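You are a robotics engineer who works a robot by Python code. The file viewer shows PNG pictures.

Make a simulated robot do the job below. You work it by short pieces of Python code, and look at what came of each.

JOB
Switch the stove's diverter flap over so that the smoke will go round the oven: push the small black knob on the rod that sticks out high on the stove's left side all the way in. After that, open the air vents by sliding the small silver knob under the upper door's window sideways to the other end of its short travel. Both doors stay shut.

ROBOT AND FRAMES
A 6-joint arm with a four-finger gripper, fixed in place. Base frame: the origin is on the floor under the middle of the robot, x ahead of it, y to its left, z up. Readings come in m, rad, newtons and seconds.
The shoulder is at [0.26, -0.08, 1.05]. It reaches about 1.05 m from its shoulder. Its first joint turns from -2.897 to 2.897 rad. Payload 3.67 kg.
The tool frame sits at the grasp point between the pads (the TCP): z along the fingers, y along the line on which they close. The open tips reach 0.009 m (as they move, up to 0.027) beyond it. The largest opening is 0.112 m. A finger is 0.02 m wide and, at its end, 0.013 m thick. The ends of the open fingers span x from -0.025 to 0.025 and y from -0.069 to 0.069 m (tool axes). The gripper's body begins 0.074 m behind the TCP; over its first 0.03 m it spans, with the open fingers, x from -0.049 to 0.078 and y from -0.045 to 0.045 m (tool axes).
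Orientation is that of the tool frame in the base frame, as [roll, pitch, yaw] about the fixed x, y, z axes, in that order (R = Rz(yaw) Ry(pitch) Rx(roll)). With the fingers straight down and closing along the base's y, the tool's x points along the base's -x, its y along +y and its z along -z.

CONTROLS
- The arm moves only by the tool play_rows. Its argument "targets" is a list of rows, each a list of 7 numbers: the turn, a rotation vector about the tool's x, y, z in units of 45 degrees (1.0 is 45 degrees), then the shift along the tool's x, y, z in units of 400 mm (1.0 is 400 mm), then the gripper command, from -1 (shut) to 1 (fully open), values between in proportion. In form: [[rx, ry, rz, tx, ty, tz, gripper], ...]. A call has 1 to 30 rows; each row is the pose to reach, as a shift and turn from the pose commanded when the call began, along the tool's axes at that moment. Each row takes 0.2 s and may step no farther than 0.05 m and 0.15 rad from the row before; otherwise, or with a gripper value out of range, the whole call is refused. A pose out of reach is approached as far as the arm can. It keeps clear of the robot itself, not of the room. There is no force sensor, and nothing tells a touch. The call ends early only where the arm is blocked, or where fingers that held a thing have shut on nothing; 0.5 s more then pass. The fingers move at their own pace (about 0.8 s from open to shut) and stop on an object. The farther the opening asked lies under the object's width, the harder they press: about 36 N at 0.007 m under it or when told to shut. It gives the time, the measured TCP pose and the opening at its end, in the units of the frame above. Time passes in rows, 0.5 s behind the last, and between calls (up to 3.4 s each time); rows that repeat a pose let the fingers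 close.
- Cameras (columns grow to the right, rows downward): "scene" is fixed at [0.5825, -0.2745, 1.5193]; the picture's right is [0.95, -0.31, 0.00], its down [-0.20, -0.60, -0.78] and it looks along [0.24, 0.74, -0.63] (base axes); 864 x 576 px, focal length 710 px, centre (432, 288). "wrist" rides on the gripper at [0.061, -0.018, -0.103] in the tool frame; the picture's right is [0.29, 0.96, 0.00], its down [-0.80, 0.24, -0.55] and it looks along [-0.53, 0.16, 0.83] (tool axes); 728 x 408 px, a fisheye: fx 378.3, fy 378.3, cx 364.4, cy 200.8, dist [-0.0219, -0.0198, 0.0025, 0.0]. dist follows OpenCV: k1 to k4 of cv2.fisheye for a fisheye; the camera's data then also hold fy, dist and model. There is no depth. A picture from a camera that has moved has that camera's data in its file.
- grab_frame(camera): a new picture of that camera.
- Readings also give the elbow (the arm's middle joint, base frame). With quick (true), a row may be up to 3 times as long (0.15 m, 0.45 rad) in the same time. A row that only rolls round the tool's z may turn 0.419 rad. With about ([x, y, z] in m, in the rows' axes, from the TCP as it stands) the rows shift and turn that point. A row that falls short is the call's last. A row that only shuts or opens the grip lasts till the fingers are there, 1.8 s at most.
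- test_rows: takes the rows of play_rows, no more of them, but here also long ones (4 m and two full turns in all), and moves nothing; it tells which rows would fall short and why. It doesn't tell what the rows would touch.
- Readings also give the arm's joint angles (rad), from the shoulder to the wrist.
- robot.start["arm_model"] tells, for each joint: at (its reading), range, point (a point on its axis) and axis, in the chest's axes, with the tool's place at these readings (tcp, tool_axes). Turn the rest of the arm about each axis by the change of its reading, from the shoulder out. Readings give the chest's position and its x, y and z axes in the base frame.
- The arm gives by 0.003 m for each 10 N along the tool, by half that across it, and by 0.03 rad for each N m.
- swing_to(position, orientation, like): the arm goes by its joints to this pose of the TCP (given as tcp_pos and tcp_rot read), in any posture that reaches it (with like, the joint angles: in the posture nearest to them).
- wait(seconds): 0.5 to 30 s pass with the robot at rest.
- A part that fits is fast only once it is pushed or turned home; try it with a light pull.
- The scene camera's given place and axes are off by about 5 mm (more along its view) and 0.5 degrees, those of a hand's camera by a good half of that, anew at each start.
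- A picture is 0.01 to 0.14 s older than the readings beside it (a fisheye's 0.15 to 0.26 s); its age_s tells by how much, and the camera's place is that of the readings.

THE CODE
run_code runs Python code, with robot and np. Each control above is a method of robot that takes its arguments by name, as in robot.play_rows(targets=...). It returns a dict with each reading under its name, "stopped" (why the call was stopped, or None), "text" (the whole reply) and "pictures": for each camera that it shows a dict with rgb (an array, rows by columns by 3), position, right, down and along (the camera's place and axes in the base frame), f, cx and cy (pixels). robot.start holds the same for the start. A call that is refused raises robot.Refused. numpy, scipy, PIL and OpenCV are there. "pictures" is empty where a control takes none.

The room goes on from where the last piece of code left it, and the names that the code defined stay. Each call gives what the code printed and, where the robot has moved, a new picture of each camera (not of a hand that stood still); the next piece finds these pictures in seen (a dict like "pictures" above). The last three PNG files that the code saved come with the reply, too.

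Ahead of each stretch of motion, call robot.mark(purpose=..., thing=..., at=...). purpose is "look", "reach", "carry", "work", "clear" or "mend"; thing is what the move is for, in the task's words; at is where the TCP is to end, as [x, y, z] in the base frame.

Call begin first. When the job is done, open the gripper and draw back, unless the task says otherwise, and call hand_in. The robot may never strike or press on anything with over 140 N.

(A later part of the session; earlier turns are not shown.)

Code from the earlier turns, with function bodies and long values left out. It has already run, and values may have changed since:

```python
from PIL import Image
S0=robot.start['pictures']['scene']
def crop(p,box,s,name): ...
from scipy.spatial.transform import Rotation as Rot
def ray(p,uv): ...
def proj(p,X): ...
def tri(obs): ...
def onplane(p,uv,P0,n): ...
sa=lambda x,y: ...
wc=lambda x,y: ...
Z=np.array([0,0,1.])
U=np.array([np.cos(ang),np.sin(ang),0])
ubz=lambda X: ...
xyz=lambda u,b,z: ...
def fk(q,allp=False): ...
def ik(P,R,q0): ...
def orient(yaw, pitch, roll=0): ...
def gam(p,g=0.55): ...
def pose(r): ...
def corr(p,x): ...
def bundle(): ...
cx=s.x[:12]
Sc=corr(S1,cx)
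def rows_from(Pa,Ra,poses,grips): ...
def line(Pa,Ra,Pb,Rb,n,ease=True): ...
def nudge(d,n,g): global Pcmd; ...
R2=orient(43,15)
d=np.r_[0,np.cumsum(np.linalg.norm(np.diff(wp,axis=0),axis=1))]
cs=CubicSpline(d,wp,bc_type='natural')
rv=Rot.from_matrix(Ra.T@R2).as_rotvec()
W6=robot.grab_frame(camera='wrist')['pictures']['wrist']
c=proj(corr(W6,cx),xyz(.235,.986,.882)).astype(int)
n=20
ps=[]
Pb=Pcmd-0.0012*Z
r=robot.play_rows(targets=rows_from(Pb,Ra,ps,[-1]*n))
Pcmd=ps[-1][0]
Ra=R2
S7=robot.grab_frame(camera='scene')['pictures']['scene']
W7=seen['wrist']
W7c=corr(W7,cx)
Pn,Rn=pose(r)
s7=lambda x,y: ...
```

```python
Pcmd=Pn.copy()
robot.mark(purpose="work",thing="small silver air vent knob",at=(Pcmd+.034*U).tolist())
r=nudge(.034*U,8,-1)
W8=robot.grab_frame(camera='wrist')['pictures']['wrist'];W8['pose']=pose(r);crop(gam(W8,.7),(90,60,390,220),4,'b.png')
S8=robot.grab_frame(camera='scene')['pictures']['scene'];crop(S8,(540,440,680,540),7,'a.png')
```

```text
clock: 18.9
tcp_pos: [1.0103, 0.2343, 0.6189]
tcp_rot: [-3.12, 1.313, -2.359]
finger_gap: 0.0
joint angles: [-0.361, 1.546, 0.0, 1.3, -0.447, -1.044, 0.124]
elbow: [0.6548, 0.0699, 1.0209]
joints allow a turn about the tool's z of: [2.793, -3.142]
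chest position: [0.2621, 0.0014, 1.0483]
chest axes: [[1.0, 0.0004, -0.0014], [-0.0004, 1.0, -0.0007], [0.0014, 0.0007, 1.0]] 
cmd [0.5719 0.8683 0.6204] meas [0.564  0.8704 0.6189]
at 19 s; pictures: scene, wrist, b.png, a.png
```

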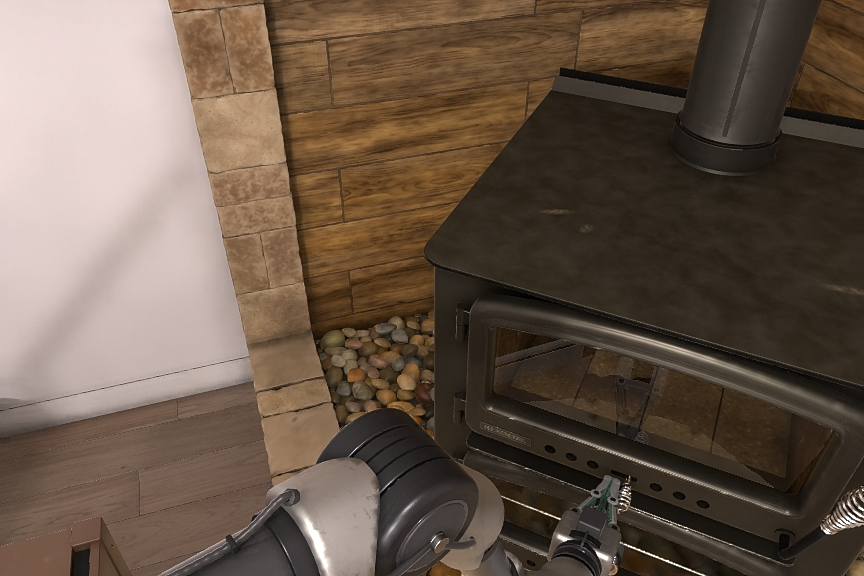

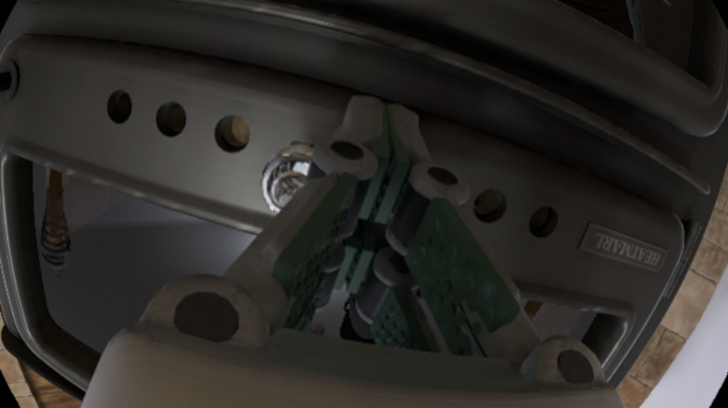

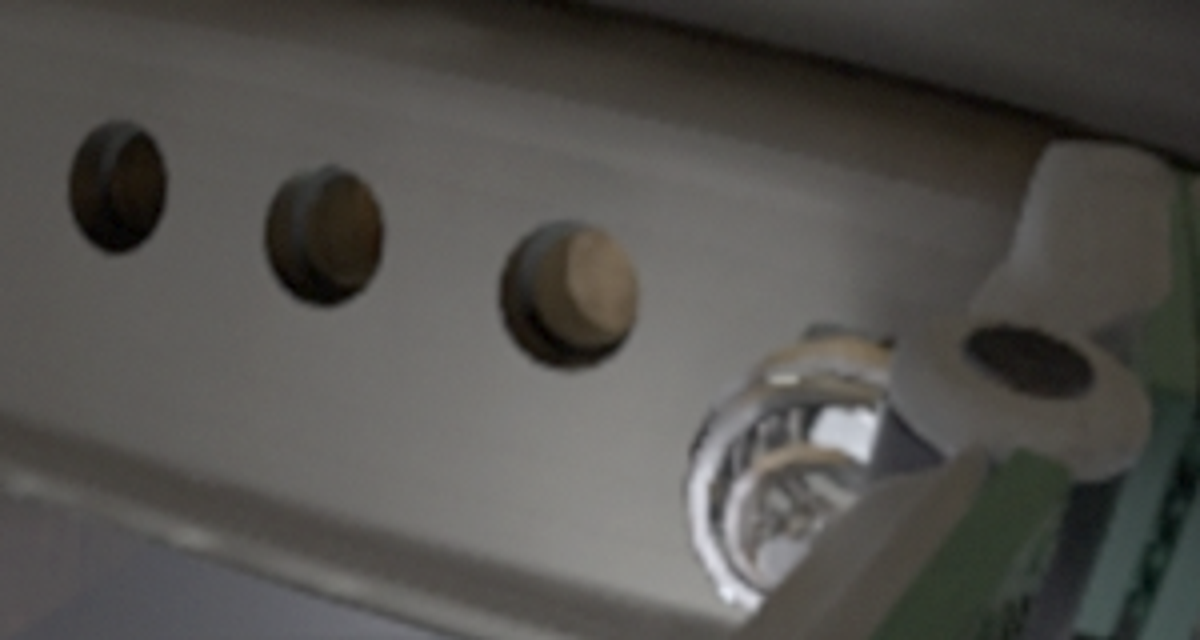

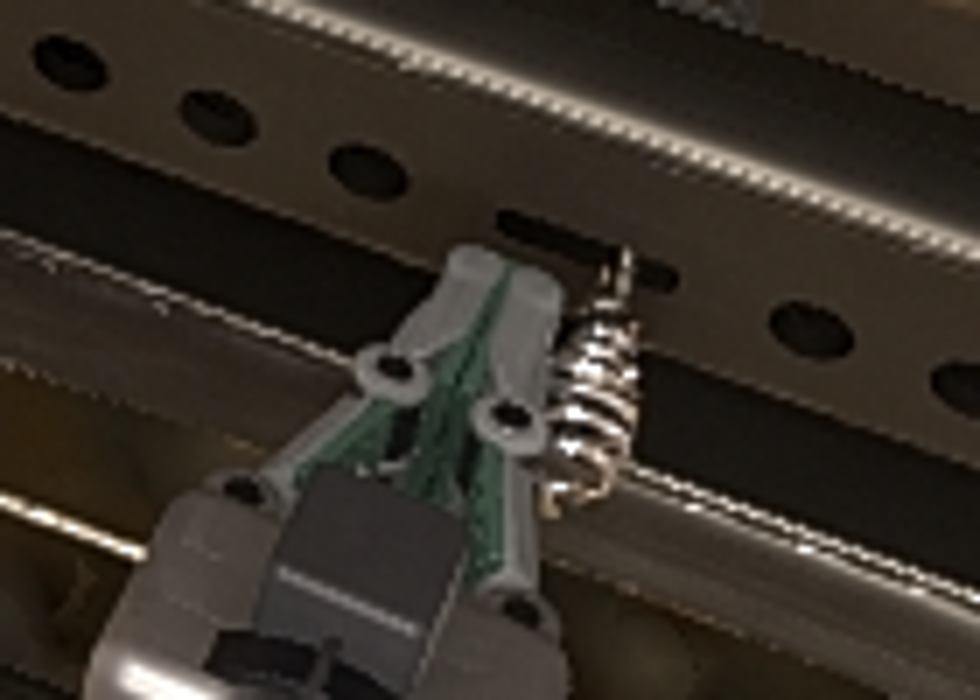

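```python
wp=np.array([ubz(Pcmd),(0.552,0.863,0.621),(0.538,0.81,0.635),(0.53,0.71,0.68)])
d=np.r_[0,np.cumsum(np.linalg.norm(np.diff(wp,axis=0),axis=1))]
from scipy.interpolate import PchipInterpolator
cs=PchipInterpolator(d,wp);n=12;ps=[];gs=[]
for i in range(1,n+1):
    s=i/n;s=s*s*(3-2*s);w=cs(s*d[-1]);ps.append((xyz(*w),Ra));gs.append(1 if w[1]<0.80 else -1)
robot.mark(purpose="clear",thing="small silver air vent knob",at=ps[-1][0].tolist())
r=robot.play_rows(targets=rows_from(Pcmd,Ra,ps,gs));print(r['text'],gs)
S9=robot.grab_frame(camera='scene')['pictures']['scene'];crop(S9,(540,440,680,540),7,'a.png')
W9=robot.grab_frame(camera='wrist')['pictures']['wrist'];crop(gam(W9,.65),(150,0,600,220),3,'b.png')
Image.fromarray(np.clip(np.abs(S9['rgb'].astype(int)-S0['rgb'])*4,0,255).astype(np.uint8)).save('c.png')
```

```text
clock: 22.5
tcp_pos: [0.8742, 0.1439, 0.6771]
tcp_rot: [3.139, 1.316, -2.39]
finger_gap: 0.1118
joint angles: [-0.288, 1.309, 0.0, 1.946, -0.454, -1.419, -0.052]
elbow: [0.661, 0.0389, 1.124]
joints allow a turn about the tool's z of: [2.967, -2.967]
chest position: [0.2633, -0.0001, 1.0497]
chest axes: [[1.0, 0.0, -0.0018], [0.0, 1.0, -0.0001], [0.0018, 0.0001, 1.0]] [-1, -1, -1, -1, -1, 1, 1, 1, 1, 1, 1, 1]
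at 23 s; pictures: scene, wrist, a.png, b.png, c.png
```

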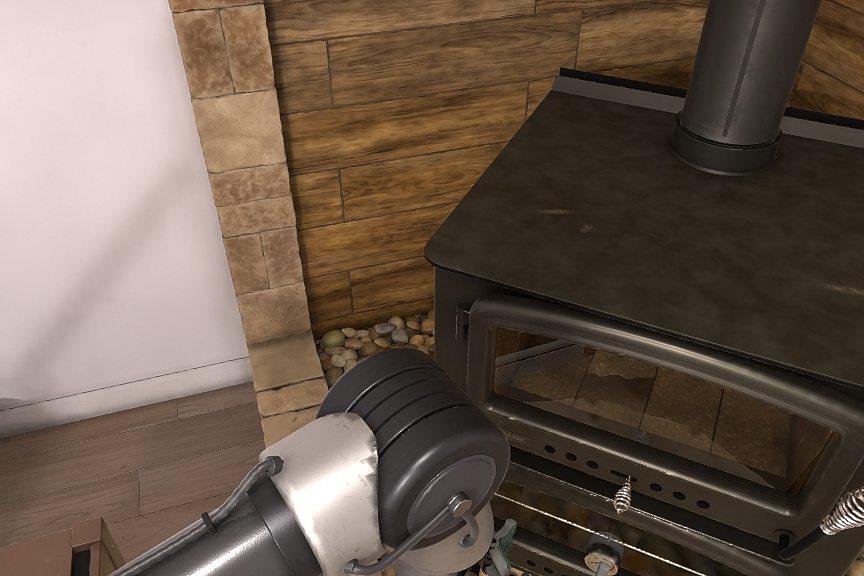

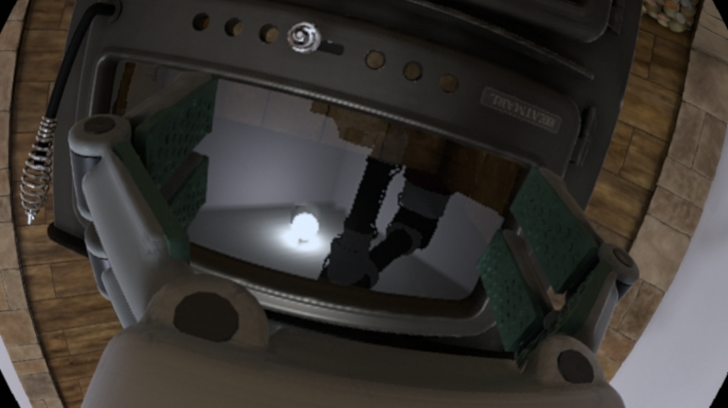

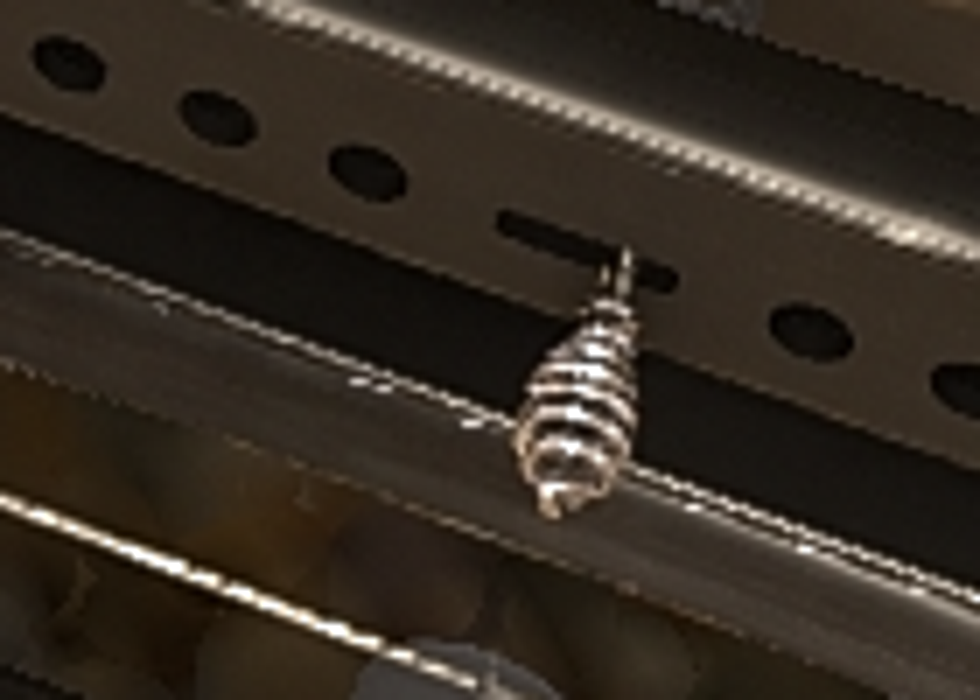

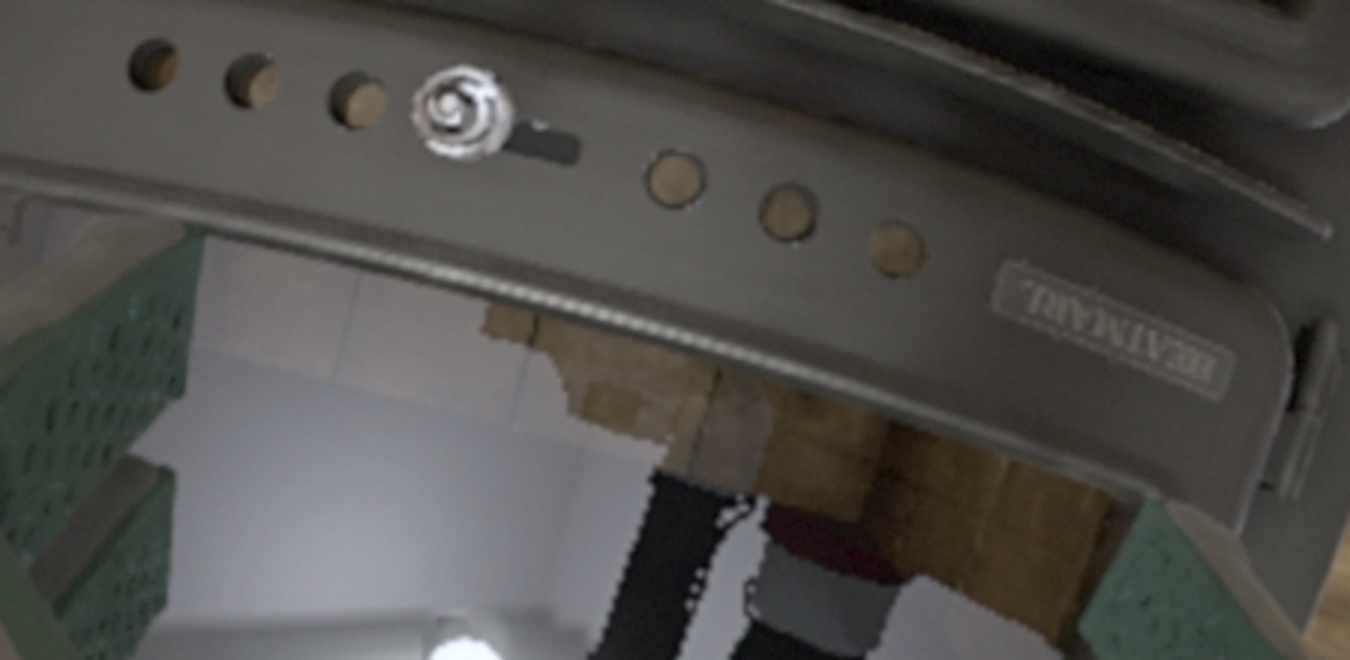

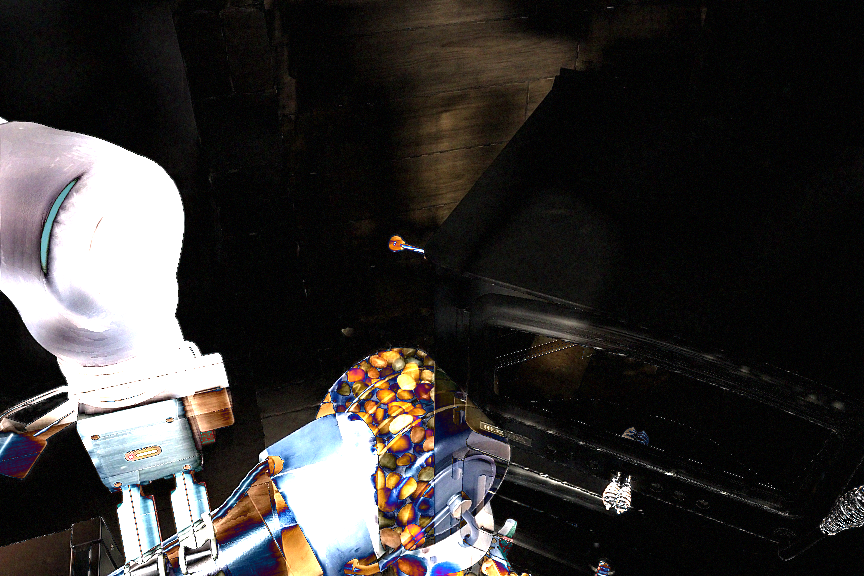

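Request:
hand_in()

```text
Handed in.
```

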